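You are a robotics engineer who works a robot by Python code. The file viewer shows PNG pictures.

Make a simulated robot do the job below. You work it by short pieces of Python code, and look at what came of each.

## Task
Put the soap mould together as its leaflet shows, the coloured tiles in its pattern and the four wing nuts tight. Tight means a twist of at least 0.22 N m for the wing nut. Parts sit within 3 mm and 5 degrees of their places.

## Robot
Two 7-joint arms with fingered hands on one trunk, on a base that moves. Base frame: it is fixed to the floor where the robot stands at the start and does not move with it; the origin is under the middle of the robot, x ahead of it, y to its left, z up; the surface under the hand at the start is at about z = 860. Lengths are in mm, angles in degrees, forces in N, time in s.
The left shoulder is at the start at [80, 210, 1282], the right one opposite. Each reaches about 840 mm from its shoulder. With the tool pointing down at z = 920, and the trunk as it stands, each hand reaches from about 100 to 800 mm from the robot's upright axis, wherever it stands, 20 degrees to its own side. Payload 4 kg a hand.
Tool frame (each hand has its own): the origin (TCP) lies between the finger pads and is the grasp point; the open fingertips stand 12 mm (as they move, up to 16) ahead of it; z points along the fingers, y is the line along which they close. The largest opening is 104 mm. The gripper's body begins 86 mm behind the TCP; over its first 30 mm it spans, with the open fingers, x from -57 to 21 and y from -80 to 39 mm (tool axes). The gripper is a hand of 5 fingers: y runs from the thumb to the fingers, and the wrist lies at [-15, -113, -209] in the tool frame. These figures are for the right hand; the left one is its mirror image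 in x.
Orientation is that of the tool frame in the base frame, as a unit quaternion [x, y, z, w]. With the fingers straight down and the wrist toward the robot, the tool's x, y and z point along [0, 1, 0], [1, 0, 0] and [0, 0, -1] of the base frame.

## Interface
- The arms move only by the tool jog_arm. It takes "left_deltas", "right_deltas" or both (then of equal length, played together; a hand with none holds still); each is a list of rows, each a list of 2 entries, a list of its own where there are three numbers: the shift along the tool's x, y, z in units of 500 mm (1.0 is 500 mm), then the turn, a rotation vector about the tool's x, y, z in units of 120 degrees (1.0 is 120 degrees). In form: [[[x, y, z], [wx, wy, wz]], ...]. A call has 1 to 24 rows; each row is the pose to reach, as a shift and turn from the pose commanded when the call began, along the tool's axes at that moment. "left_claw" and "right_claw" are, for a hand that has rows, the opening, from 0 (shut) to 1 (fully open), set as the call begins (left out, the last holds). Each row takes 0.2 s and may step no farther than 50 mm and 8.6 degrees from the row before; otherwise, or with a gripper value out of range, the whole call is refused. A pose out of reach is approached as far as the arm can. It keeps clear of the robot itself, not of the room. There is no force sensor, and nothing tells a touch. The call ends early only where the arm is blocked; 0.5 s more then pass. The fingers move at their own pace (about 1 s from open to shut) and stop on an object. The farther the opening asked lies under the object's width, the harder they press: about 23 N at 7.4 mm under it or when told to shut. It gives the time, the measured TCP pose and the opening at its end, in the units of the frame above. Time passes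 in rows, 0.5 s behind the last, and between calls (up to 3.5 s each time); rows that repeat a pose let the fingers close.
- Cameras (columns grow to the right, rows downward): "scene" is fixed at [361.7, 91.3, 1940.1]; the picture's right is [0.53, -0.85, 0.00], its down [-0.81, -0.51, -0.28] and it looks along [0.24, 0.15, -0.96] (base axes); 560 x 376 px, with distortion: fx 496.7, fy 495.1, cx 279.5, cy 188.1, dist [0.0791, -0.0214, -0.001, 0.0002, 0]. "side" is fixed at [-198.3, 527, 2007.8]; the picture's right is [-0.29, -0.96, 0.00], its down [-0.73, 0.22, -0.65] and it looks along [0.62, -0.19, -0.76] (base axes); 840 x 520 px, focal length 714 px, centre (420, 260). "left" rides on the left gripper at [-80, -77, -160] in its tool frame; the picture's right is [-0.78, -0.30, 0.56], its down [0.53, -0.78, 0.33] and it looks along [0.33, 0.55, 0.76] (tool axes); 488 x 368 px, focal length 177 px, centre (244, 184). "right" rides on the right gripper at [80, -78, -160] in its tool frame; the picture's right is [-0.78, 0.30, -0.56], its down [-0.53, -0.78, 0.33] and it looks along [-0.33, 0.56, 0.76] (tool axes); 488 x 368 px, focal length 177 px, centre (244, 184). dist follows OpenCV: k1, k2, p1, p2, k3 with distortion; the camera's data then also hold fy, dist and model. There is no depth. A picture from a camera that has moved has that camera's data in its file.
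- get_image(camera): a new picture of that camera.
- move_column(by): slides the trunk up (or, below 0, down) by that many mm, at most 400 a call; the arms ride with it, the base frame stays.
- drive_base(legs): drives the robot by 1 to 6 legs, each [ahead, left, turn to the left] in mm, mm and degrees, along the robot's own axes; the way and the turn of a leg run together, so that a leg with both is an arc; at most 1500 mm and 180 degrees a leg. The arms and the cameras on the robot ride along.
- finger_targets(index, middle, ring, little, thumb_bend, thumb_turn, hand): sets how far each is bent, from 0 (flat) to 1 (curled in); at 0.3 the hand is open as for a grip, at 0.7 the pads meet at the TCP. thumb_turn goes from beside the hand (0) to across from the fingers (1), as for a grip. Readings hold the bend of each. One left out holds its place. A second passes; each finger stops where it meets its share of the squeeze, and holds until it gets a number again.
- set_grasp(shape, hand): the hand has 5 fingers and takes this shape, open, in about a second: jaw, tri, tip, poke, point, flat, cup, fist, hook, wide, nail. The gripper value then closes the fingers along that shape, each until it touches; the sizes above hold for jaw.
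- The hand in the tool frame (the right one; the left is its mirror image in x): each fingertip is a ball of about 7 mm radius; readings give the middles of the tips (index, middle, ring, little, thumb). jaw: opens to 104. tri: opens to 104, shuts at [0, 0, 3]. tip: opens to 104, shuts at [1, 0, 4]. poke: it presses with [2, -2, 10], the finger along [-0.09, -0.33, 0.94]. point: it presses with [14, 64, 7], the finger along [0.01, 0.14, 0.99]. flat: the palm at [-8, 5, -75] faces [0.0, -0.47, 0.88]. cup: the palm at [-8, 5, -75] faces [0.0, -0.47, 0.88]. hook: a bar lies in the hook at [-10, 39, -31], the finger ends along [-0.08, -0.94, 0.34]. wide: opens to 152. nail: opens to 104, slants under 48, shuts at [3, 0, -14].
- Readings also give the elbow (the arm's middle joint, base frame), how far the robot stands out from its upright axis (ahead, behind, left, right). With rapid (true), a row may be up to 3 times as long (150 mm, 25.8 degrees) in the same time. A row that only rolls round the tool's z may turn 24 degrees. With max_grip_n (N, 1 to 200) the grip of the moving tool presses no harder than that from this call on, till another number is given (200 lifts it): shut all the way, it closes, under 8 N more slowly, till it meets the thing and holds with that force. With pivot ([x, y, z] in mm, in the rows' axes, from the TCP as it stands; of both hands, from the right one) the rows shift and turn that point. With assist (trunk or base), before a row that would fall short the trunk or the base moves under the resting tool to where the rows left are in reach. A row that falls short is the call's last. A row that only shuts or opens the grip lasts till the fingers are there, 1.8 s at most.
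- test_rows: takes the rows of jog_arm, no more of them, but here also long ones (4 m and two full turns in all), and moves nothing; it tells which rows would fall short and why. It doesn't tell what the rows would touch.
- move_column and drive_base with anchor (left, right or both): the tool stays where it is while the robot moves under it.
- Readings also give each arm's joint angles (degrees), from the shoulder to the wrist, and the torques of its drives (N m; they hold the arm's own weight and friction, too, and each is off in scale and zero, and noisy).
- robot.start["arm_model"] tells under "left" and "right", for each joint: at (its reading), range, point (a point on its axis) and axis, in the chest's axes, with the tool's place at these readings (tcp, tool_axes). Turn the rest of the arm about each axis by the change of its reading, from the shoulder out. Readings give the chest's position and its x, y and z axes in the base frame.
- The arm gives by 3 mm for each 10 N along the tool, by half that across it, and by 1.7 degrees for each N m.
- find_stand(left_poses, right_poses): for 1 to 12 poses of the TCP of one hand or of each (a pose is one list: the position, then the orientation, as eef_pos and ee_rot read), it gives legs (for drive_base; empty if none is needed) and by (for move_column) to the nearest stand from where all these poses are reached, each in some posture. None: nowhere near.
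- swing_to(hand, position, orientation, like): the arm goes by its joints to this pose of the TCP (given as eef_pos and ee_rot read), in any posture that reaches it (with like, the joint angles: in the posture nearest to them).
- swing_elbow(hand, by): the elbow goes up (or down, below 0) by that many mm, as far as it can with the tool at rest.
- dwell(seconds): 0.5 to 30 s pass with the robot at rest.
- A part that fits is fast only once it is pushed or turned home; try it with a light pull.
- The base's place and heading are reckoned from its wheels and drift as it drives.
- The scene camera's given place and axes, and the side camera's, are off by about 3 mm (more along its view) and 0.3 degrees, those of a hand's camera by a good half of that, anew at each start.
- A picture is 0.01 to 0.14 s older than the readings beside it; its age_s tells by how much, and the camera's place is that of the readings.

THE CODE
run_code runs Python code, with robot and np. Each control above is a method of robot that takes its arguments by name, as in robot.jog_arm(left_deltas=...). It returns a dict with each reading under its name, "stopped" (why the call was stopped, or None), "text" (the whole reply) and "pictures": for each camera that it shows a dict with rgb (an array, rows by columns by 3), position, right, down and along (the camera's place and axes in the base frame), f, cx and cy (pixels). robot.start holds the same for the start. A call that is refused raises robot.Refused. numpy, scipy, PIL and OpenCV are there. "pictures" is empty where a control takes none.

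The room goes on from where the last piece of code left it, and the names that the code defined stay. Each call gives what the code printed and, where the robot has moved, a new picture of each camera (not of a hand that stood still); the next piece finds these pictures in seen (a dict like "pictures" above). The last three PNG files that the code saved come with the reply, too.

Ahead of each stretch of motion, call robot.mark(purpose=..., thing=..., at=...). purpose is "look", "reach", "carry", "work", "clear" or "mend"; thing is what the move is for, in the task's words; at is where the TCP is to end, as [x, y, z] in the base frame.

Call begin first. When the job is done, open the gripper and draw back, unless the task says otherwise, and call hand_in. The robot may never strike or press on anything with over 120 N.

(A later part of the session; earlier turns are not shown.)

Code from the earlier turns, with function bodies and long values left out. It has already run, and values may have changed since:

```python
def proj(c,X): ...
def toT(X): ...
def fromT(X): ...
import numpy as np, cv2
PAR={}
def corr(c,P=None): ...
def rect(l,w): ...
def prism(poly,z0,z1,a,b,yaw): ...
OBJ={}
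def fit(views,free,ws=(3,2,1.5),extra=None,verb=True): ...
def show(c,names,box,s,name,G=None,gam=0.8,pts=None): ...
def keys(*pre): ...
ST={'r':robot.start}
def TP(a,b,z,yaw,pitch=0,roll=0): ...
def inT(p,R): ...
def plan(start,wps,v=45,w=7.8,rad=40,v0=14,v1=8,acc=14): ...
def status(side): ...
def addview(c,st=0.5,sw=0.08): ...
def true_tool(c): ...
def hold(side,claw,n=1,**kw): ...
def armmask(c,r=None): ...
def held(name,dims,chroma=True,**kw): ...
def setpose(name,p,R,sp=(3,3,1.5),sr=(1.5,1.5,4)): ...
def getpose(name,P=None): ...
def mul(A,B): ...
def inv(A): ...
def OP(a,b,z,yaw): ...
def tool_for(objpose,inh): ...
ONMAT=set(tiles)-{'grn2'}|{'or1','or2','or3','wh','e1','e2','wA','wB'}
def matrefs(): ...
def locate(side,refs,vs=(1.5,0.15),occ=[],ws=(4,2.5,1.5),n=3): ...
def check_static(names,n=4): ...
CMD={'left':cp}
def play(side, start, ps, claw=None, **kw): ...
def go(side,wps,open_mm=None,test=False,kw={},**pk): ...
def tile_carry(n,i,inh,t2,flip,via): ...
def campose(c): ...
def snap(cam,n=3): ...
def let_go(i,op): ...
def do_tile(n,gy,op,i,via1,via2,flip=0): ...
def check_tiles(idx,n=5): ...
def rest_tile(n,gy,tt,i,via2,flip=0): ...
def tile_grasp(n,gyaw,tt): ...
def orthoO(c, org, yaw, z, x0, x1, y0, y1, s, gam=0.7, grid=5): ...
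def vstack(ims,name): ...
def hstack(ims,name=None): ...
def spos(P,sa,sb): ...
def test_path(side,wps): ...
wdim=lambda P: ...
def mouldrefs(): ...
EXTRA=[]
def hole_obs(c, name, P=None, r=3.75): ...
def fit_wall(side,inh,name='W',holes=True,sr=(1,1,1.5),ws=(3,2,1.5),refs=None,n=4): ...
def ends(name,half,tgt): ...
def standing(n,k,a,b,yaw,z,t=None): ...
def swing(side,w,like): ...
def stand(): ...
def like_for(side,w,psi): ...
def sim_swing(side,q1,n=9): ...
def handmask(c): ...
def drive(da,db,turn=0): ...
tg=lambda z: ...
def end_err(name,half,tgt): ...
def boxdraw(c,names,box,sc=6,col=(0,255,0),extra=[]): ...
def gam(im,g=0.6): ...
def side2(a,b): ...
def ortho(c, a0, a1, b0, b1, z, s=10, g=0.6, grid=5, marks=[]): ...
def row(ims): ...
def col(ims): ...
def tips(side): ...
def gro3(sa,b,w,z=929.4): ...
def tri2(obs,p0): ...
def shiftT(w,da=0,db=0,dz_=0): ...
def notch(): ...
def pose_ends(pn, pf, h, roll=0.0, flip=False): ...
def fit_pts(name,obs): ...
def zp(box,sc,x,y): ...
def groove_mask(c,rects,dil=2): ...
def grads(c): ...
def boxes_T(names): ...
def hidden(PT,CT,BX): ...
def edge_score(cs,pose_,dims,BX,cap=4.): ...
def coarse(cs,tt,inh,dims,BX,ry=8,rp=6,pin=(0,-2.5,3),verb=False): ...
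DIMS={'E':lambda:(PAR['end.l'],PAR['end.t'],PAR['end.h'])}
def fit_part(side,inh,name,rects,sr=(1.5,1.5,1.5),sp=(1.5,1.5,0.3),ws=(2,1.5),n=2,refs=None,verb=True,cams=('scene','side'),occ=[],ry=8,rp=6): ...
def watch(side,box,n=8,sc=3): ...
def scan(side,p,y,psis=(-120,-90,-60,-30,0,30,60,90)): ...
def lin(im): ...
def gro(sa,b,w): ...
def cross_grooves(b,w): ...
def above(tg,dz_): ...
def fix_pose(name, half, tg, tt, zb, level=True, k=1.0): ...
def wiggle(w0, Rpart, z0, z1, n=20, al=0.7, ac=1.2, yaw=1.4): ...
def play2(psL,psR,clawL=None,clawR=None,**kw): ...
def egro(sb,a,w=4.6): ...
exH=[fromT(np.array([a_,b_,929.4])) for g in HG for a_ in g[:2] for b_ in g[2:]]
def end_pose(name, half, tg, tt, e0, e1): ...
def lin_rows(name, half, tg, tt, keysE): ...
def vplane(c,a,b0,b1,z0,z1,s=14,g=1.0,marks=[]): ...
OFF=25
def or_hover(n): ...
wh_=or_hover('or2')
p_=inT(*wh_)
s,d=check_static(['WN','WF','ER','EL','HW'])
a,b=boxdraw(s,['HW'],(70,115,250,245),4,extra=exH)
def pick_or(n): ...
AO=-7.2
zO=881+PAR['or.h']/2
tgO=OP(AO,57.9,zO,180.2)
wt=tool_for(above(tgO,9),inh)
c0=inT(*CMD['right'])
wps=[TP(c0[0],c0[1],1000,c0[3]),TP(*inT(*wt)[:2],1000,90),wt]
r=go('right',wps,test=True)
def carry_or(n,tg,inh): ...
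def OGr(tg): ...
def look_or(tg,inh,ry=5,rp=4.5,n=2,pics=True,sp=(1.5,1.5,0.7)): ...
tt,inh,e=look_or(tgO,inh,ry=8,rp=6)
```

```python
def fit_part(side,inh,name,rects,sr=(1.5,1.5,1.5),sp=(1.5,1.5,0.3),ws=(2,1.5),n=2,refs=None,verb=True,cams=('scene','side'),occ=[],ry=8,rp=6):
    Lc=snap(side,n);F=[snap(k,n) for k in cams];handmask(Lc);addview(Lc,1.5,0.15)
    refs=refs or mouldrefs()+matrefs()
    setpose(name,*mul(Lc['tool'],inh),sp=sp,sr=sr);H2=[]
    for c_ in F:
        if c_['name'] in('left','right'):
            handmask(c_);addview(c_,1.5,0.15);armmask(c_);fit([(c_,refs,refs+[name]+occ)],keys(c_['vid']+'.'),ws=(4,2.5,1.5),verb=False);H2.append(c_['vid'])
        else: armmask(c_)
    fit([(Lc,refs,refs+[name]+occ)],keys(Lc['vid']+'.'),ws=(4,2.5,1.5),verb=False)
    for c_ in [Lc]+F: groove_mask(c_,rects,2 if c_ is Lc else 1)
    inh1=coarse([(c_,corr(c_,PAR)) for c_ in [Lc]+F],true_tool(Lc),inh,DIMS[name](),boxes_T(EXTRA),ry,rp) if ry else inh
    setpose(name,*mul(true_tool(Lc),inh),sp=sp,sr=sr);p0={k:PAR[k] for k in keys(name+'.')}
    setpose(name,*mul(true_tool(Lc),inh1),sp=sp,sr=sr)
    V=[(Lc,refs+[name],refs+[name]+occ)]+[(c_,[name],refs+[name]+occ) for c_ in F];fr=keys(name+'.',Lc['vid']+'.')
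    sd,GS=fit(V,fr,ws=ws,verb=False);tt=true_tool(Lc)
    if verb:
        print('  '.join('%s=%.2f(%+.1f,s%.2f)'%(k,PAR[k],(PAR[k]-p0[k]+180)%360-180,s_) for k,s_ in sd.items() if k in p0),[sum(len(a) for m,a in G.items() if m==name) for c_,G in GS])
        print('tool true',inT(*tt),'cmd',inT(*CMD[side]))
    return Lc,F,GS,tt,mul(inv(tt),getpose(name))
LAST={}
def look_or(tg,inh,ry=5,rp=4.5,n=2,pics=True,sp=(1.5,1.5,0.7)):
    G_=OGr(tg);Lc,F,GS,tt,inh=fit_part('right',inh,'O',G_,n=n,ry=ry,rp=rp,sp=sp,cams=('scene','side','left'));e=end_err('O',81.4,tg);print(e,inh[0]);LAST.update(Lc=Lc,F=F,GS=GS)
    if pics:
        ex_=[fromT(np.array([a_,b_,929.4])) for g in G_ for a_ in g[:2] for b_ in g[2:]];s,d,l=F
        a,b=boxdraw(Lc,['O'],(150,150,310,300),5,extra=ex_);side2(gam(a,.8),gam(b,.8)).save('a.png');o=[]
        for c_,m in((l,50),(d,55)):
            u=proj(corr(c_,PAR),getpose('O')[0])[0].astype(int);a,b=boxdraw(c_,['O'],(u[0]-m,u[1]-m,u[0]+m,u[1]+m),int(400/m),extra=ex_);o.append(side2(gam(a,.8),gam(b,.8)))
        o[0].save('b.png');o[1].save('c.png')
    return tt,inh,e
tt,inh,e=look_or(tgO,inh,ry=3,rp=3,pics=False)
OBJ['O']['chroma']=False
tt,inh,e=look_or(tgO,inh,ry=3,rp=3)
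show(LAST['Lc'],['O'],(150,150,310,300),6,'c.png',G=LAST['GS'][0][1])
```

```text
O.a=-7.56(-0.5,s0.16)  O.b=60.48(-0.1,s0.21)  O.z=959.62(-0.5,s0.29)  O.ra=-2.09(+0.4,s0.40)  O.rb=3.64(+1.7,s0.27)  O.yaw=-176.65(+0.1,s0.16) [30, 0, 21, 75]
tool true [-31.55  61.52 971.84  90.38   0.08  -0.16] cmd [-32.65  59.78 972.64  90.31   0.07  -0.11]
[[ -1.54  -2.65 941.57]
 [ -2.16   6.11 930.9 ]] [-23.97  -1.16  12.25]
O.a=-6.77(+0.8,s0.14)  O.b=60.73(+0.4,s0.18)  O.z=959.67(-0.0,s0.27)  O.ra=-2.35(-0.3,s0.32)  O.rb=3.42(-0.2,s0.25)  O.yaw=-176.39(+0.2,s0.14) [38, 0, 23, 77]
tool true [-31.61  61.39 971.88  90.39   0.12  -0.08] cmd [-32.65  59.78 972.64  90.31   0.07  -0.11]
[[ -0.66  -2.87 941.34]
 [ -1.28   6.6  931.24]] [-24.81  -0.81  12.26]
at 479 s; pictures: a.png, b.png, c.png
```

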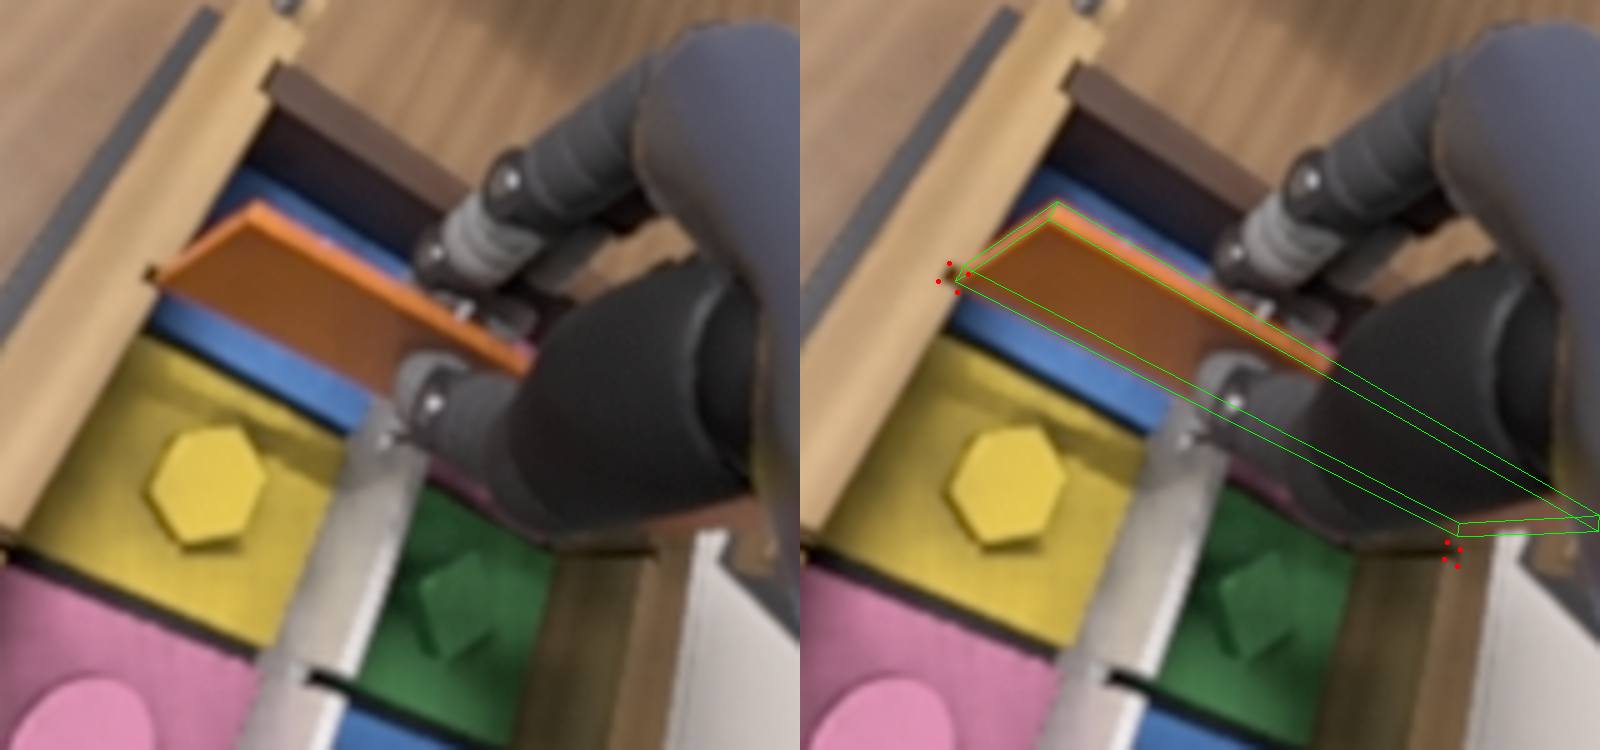

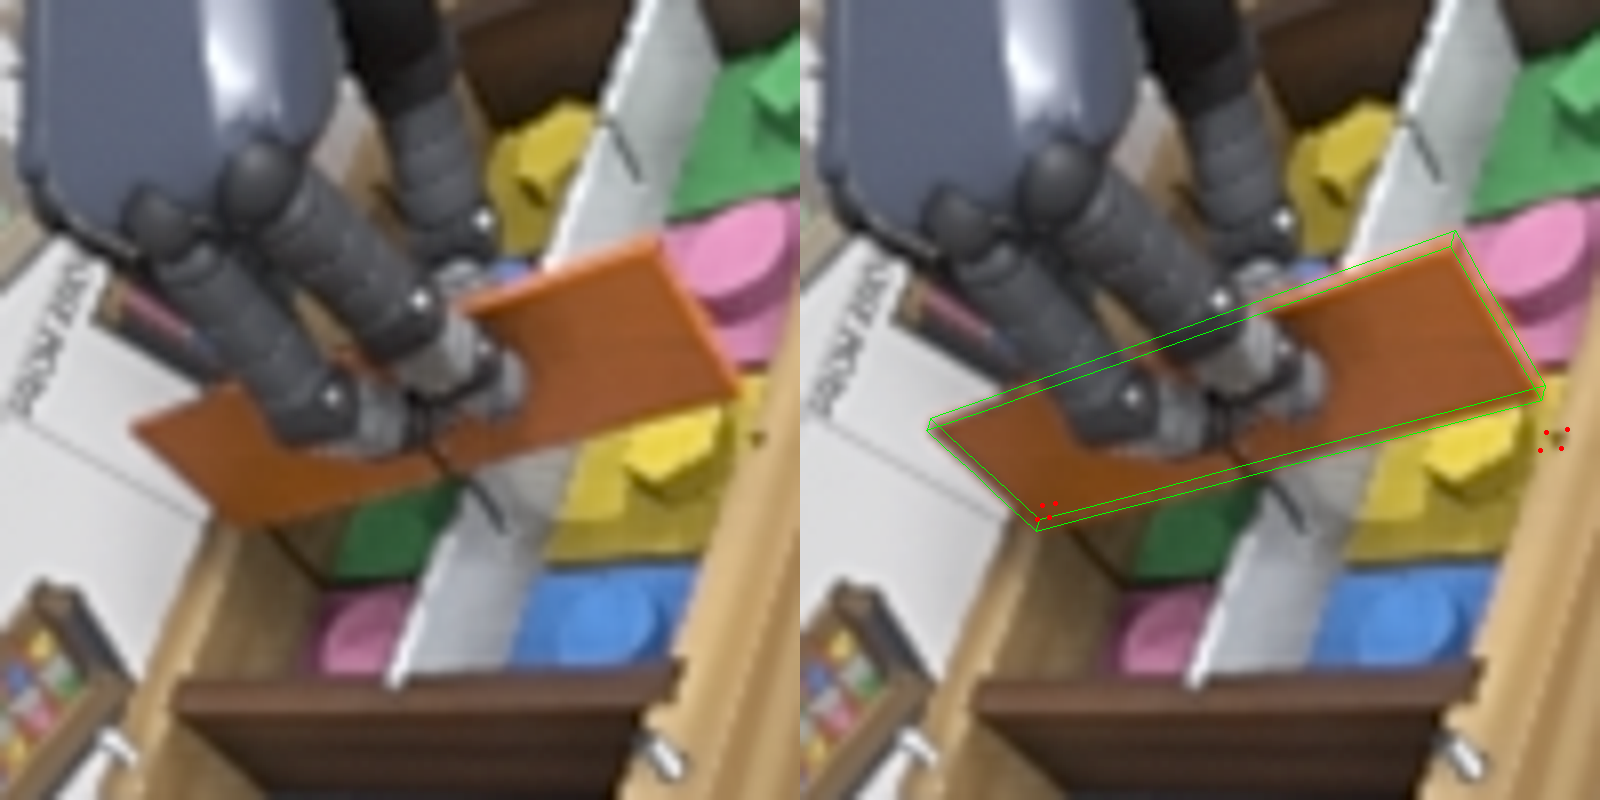

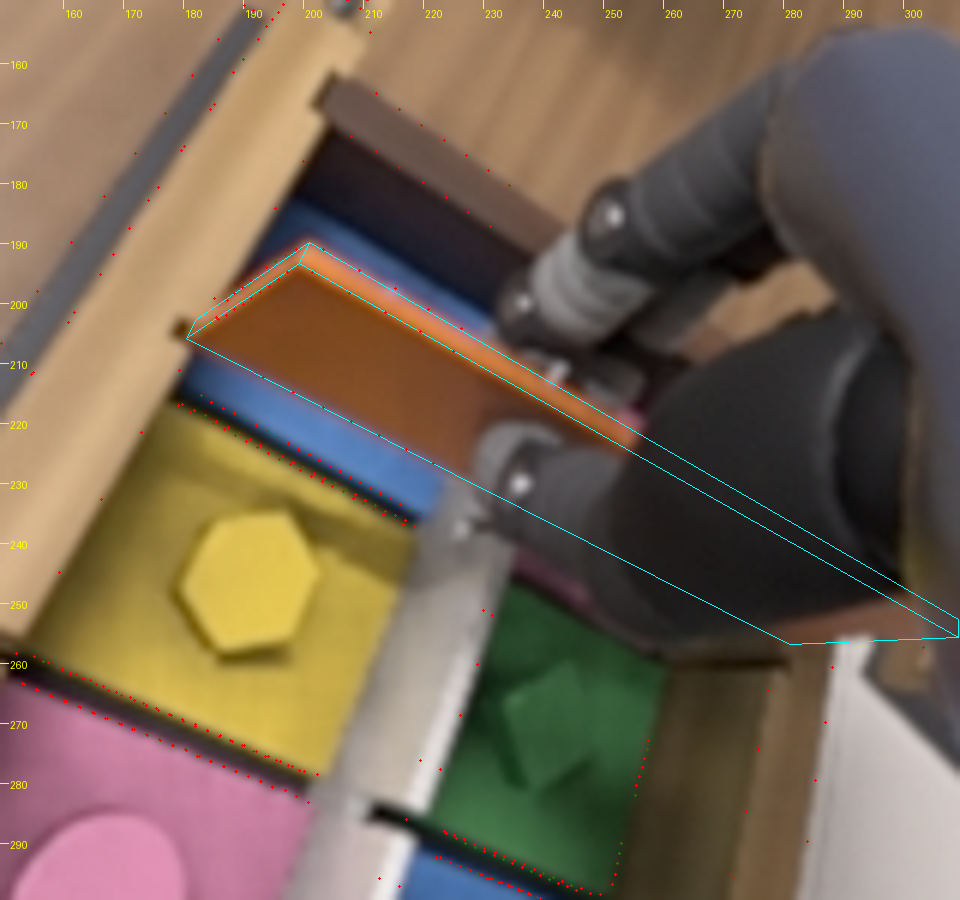

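```python
ps=lin_rows('O',81.4,tgO,tt,[(3,(0,0,939),(-0.3,3,930.8)),(9,(0,0,937.5),(-0.3,-0.5,925.8)),(1,(0,0,937.5),(-0.3,0,925.5))])
r=play('right',tt,ps)
tt,inh,e=look_or(tgO,inh,ry=6,rp=4.5)
```

```text
O.a=-5.05(+0.2,s0.14)  O.b=58.74(-0.1,s0.16)  O.z=955.07(-0.3,s0.28)  O.ra=-2.12(+0.3,s0.31)  O.rb=4.17(+0.4,s0.26)  O.yaw=-179.72(-0.0,s0.12) [44, 0, 27, 71]
tool true [-29.95  61.03 967.64  87.11  -0.16  -0.41] cmd [-31.29  59.42 968.1   86.99  -0.6   -0.34]
[[  0.67  -0.03 937.63]
 [  0.23  -0.01 925.77]] [-25.01  -0.94  12.52]
at 481 s; pictures: scene, right, side, a.png, b.png, c.png
```

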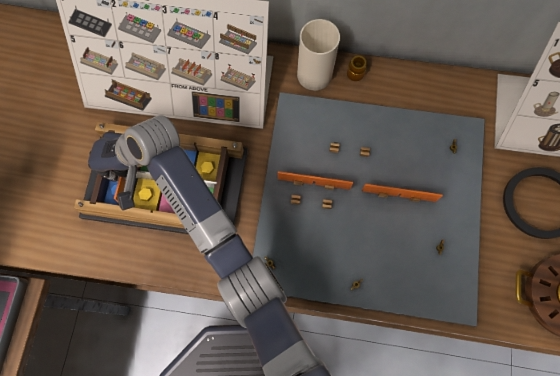

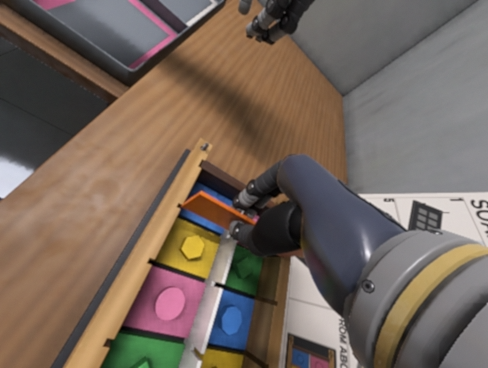

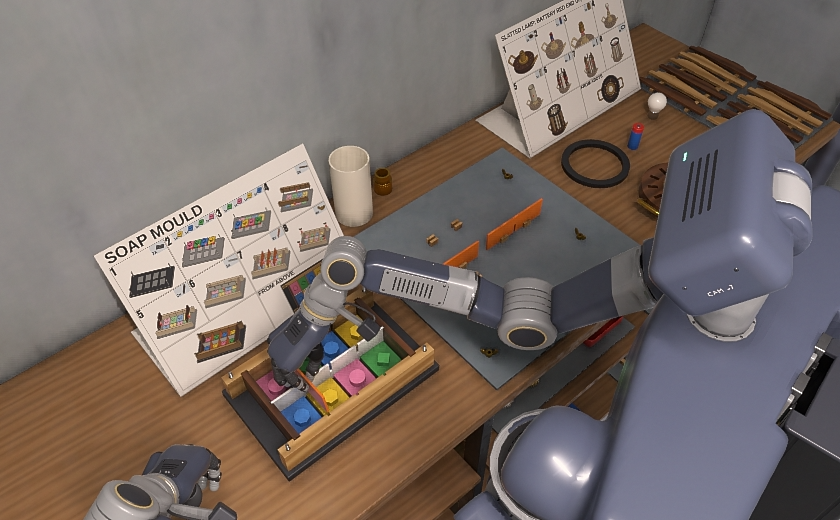

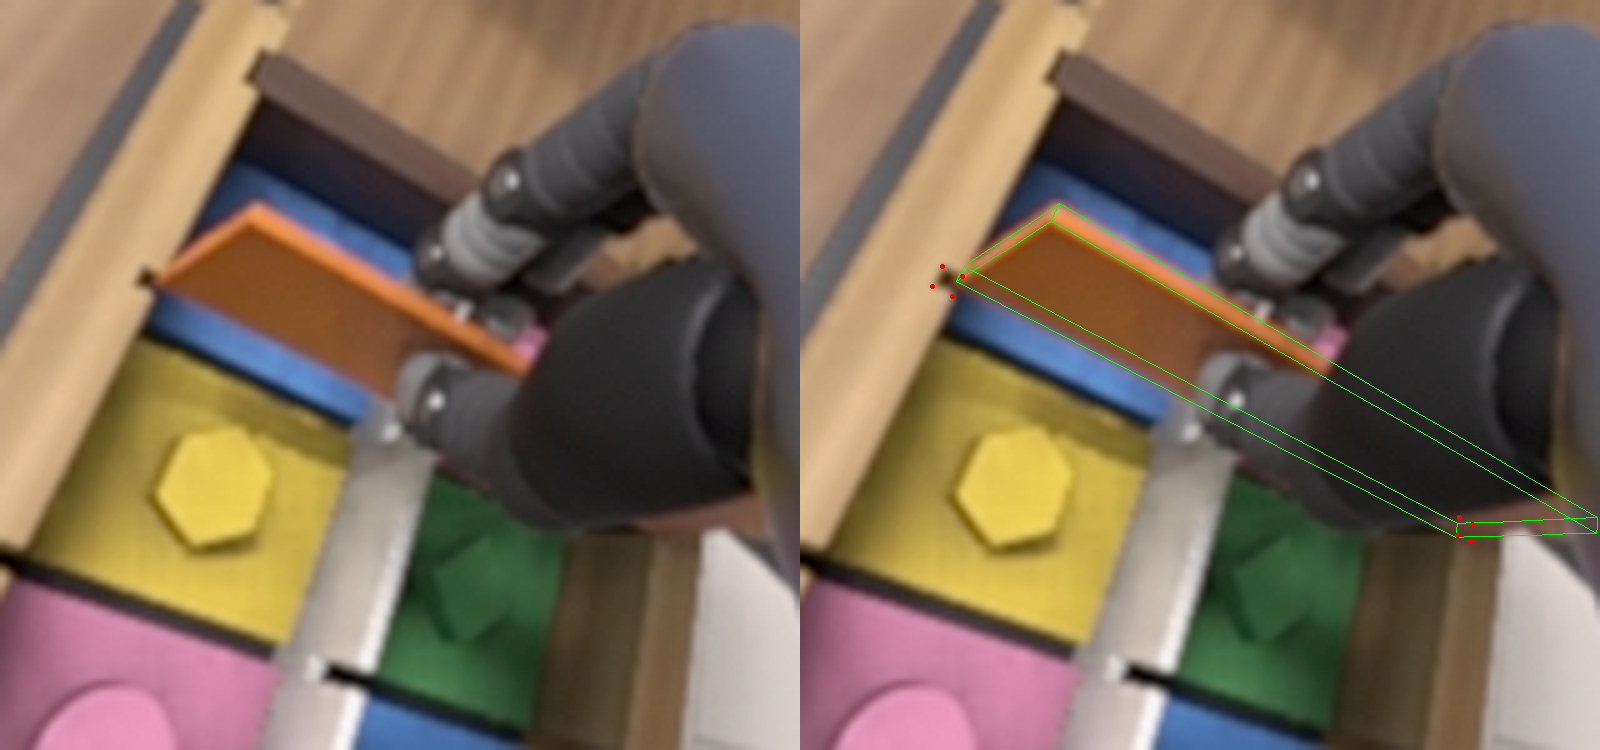

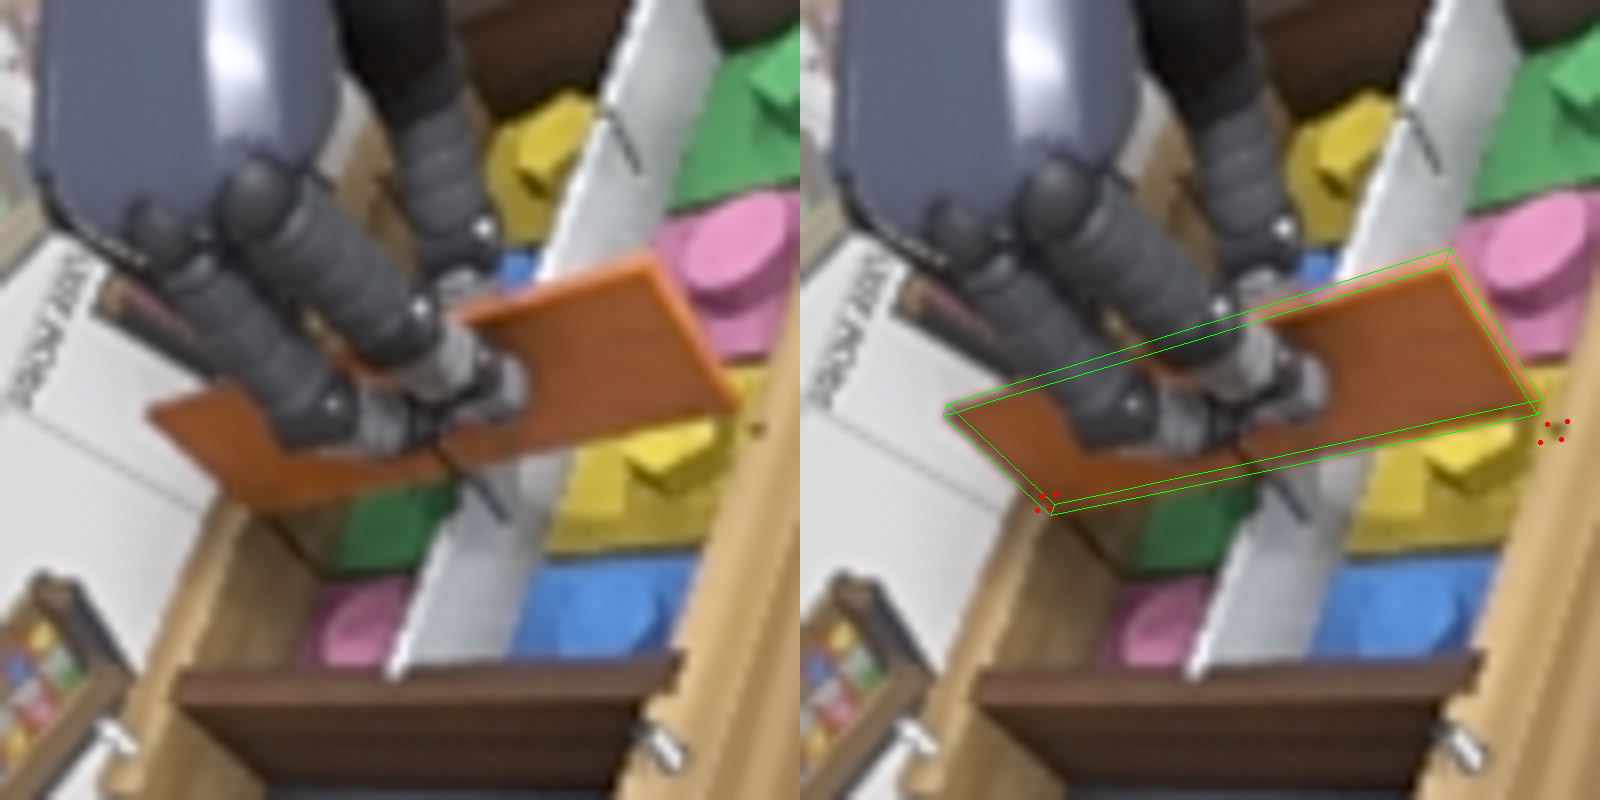

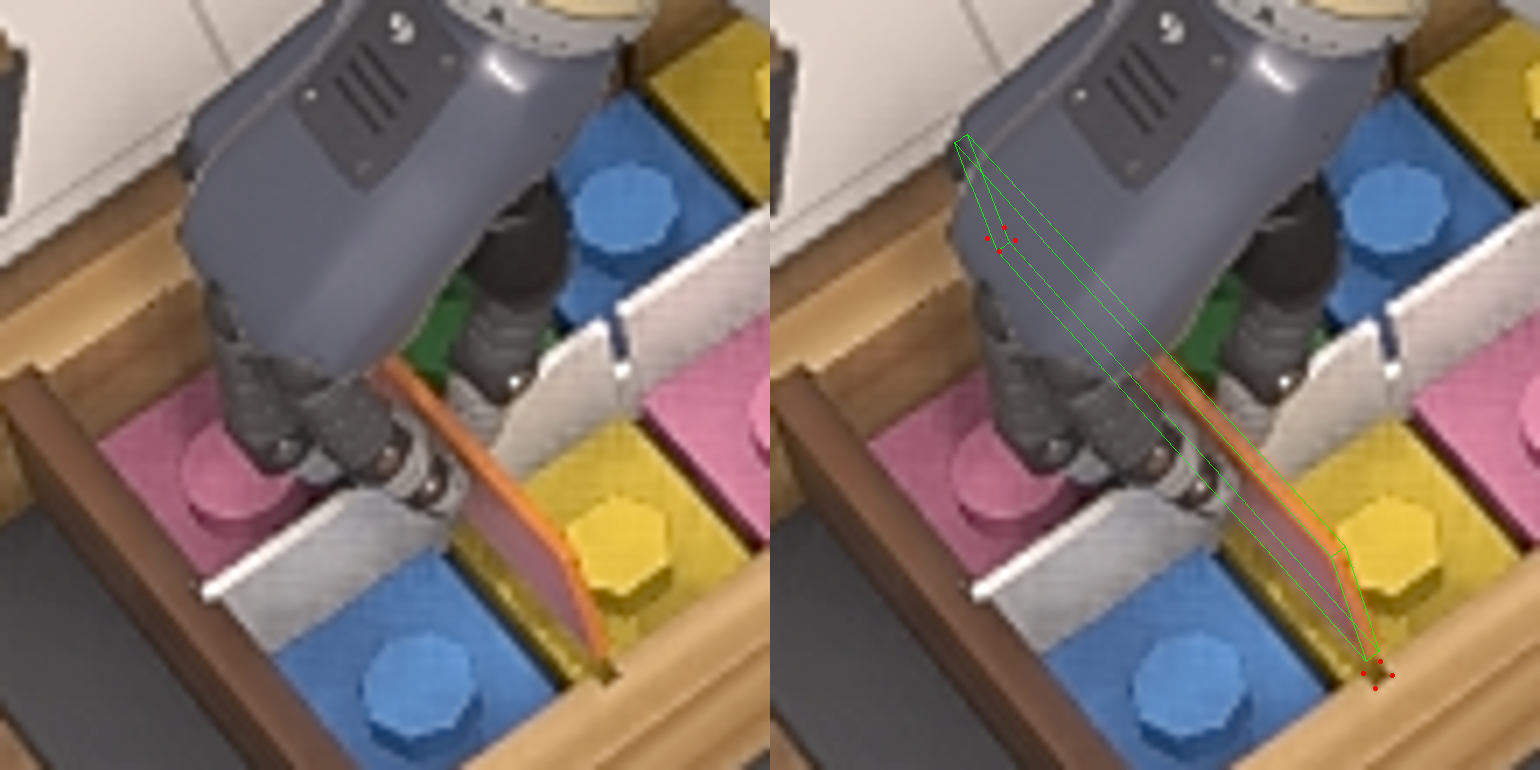

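```python
ps=lin_rows('O',81.4,tgO,tt,[(3,(0.5,1.0,931.3),(0.5,0,925)),(7,(0.5,-1.0,926.5),(0.5,0,924)),(2,(0.4,0,925.5),(0.4,0,924))])
r=play('right',tt,ps)
tt,inh,e=look_or(tgO,inh,ry=3,rp=4.5)
```

```text
O.a=-6.90(+0.3,s0.15)  O.b=58.37(+0.2,s0.15)  O.z=949.84(+0.7,s0.30)  O.ra=-1.64(+0.1,s0.34)  O.rb=-1.68(-2.5,s0.29)  O.yaw=179.78(-0.5,s0.11) [35, 0, 22, 65]
tool true [-32.78  60.44 960.2   87.14   3.21  -0.08] cmd [-33.57  59.44 959.6   86.96   3.05  -0.34]
[[  1.03   0.36 924.01]
 [  0.96  -0.77 928.81]] [-25.34  -0.8   11.8 ]
at 484 s; pictures: scene, right, side, a.png, b.png, c.png
```

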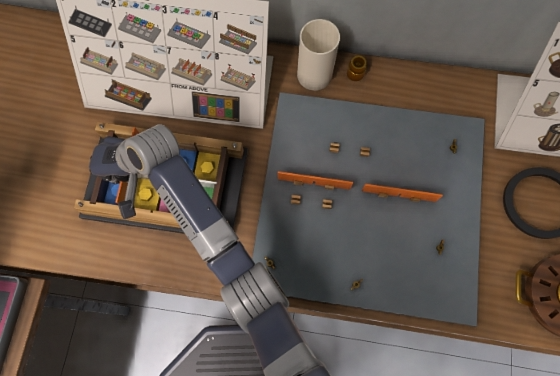

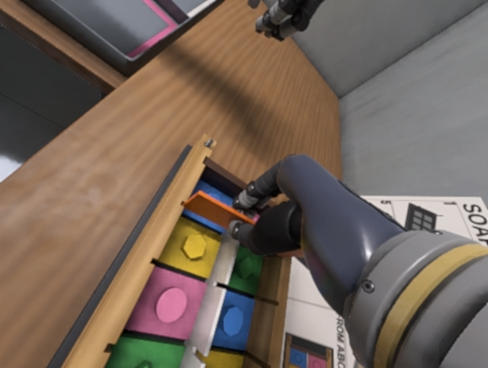

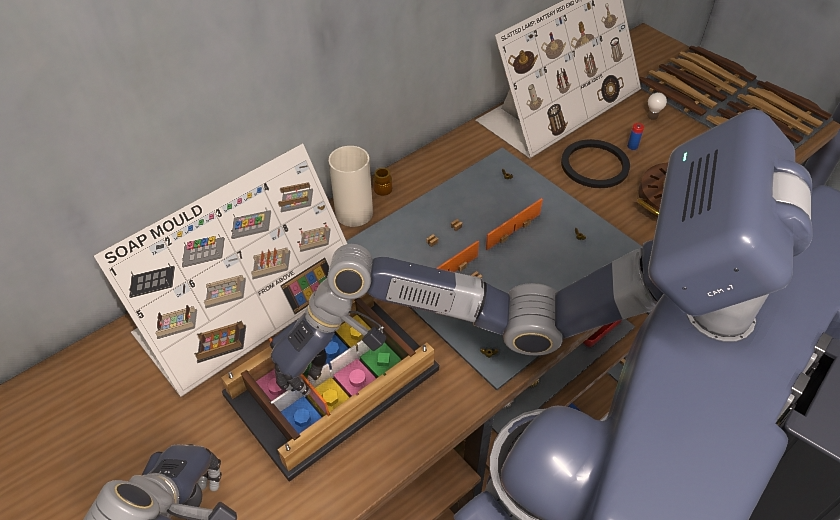

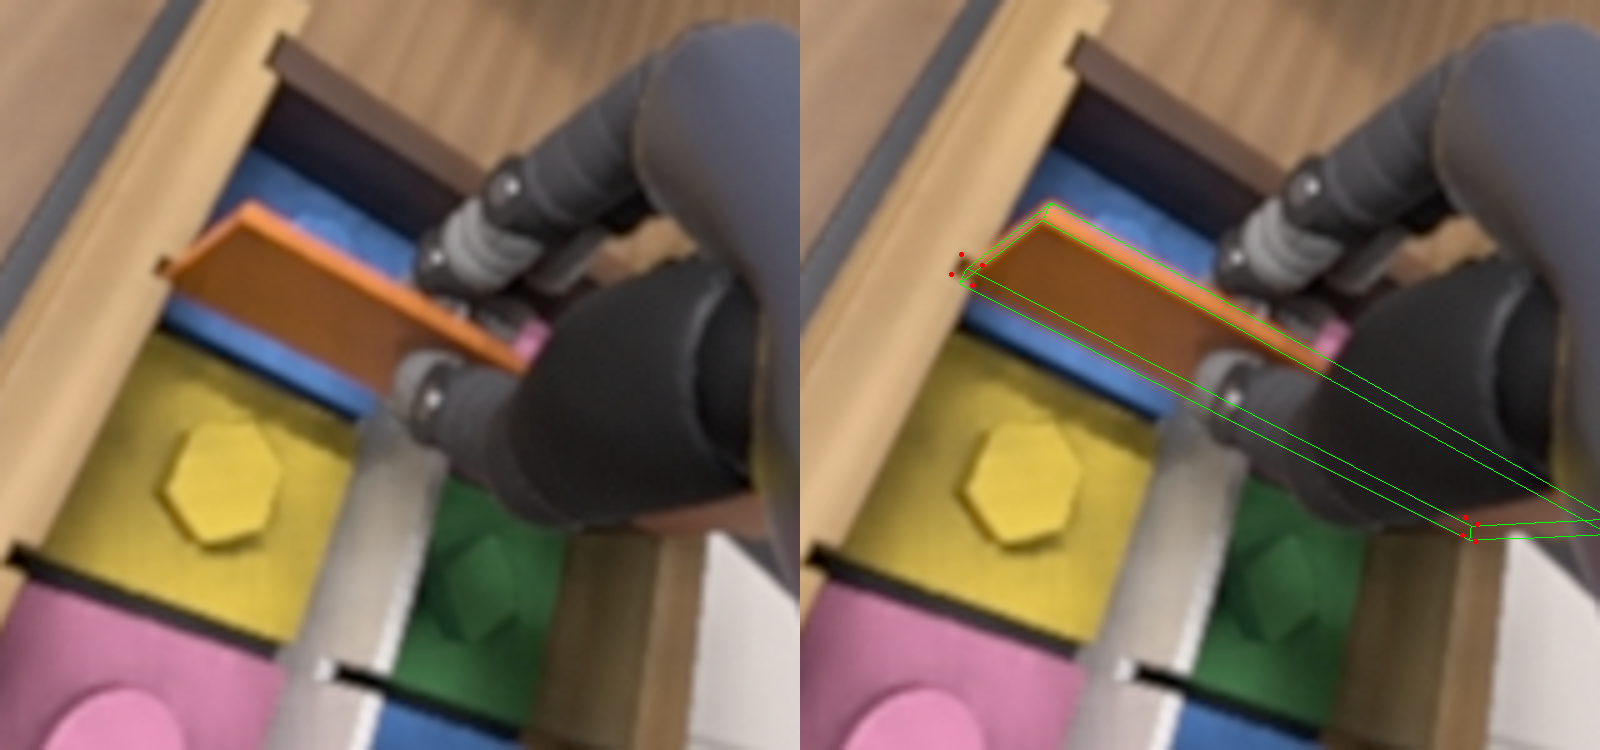

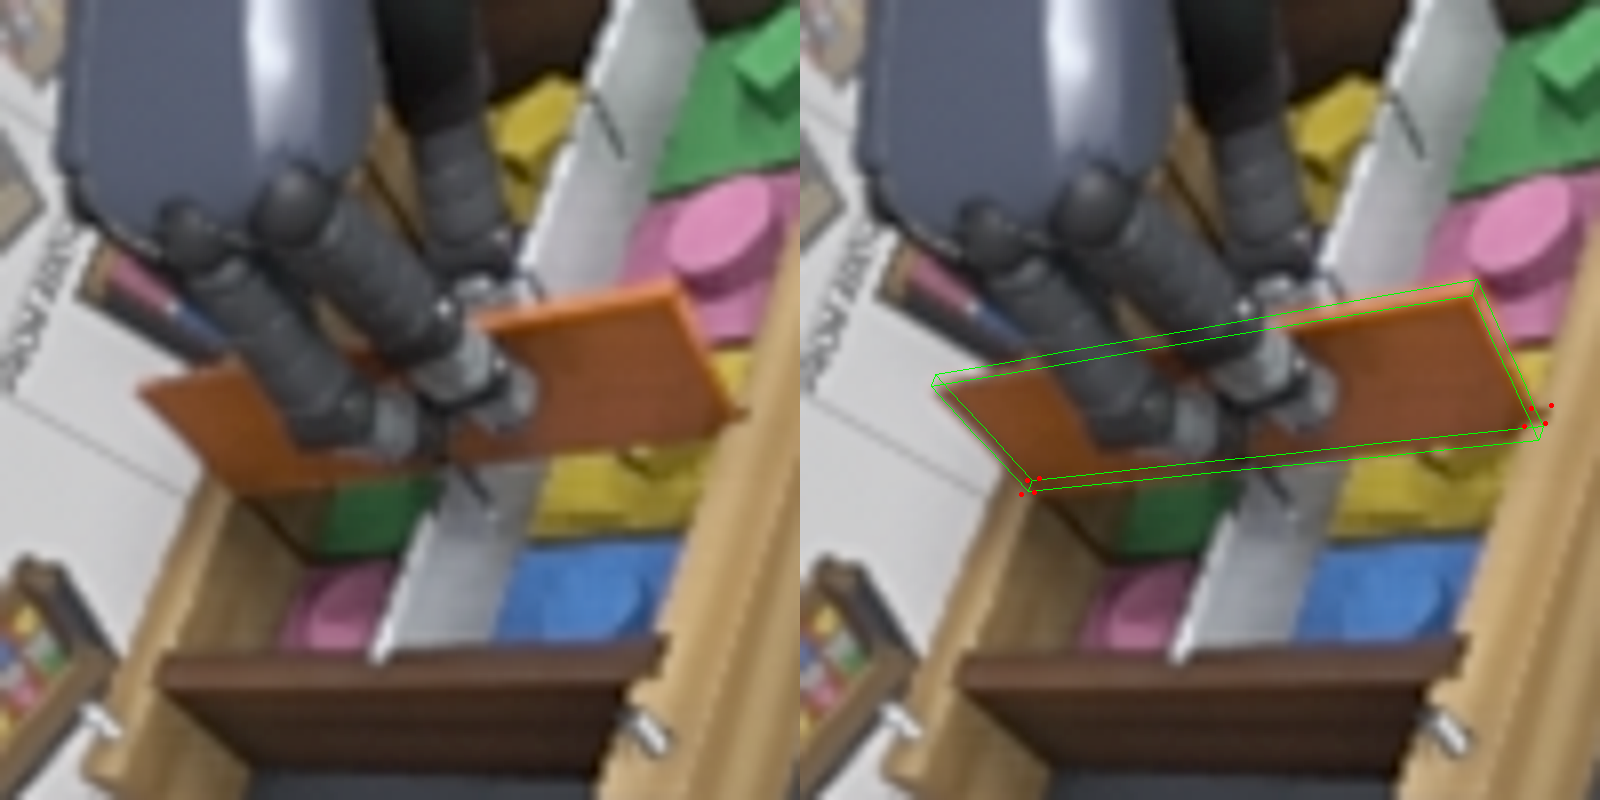

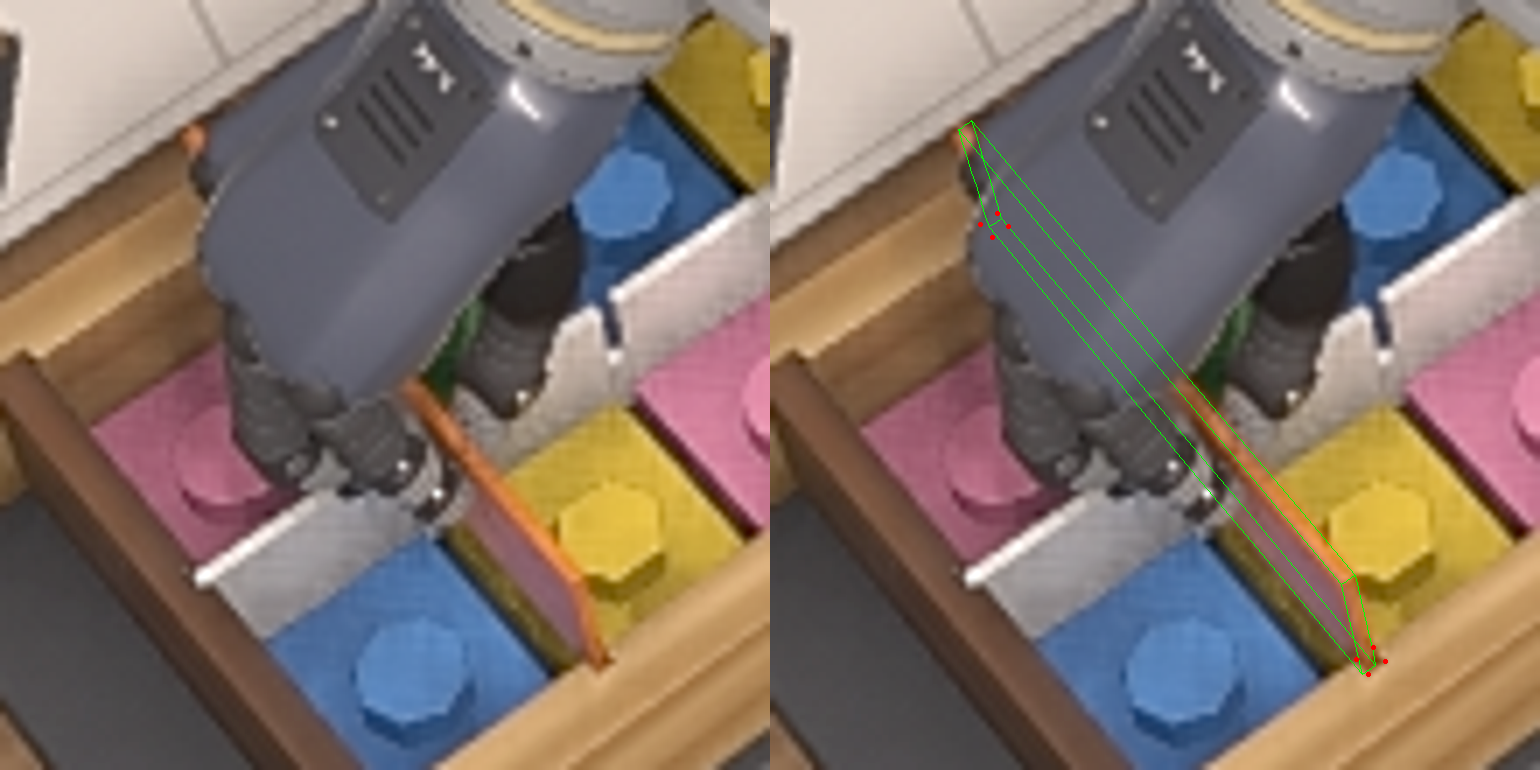

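```python
ps=lin_rows('O',81.4,tgO,tt,[(6,(0.2,-0.3,924),(0.2,4.5,925)),(3,(0.1,0.2,923),(0.1,0.8,922.5))])
r=play('right',tt,ps)
tt,inh,e=look_or(tgO,inh,ry=3,rp=4.5)
```

```text
O.a=-6.79(+0.0,s0.17)  O.b=59.49(-0.2,s0.16)  O.z=944.98(-0.4,s0.30)  O.ra=-3.86(-2.1,s0.34)  O.rb=0.46(+0.5,s0.30)  O.yaw=-180.08(-0.4,s0.12) [37, 1, 21, 64]
tool true [-32.41  61.52 956.48  87.67   1.55  -0.19] cmd [-33.38  59.87 956.79  87.57   1.18  -0.32]
[[  0.23   0.44 922.23]
 [  0.22  -0.41 920.95]] [-25.36  -0.96  12.2 ]
at 486 s; pictures: scene, right, side, a.png, b.png, c.png
```

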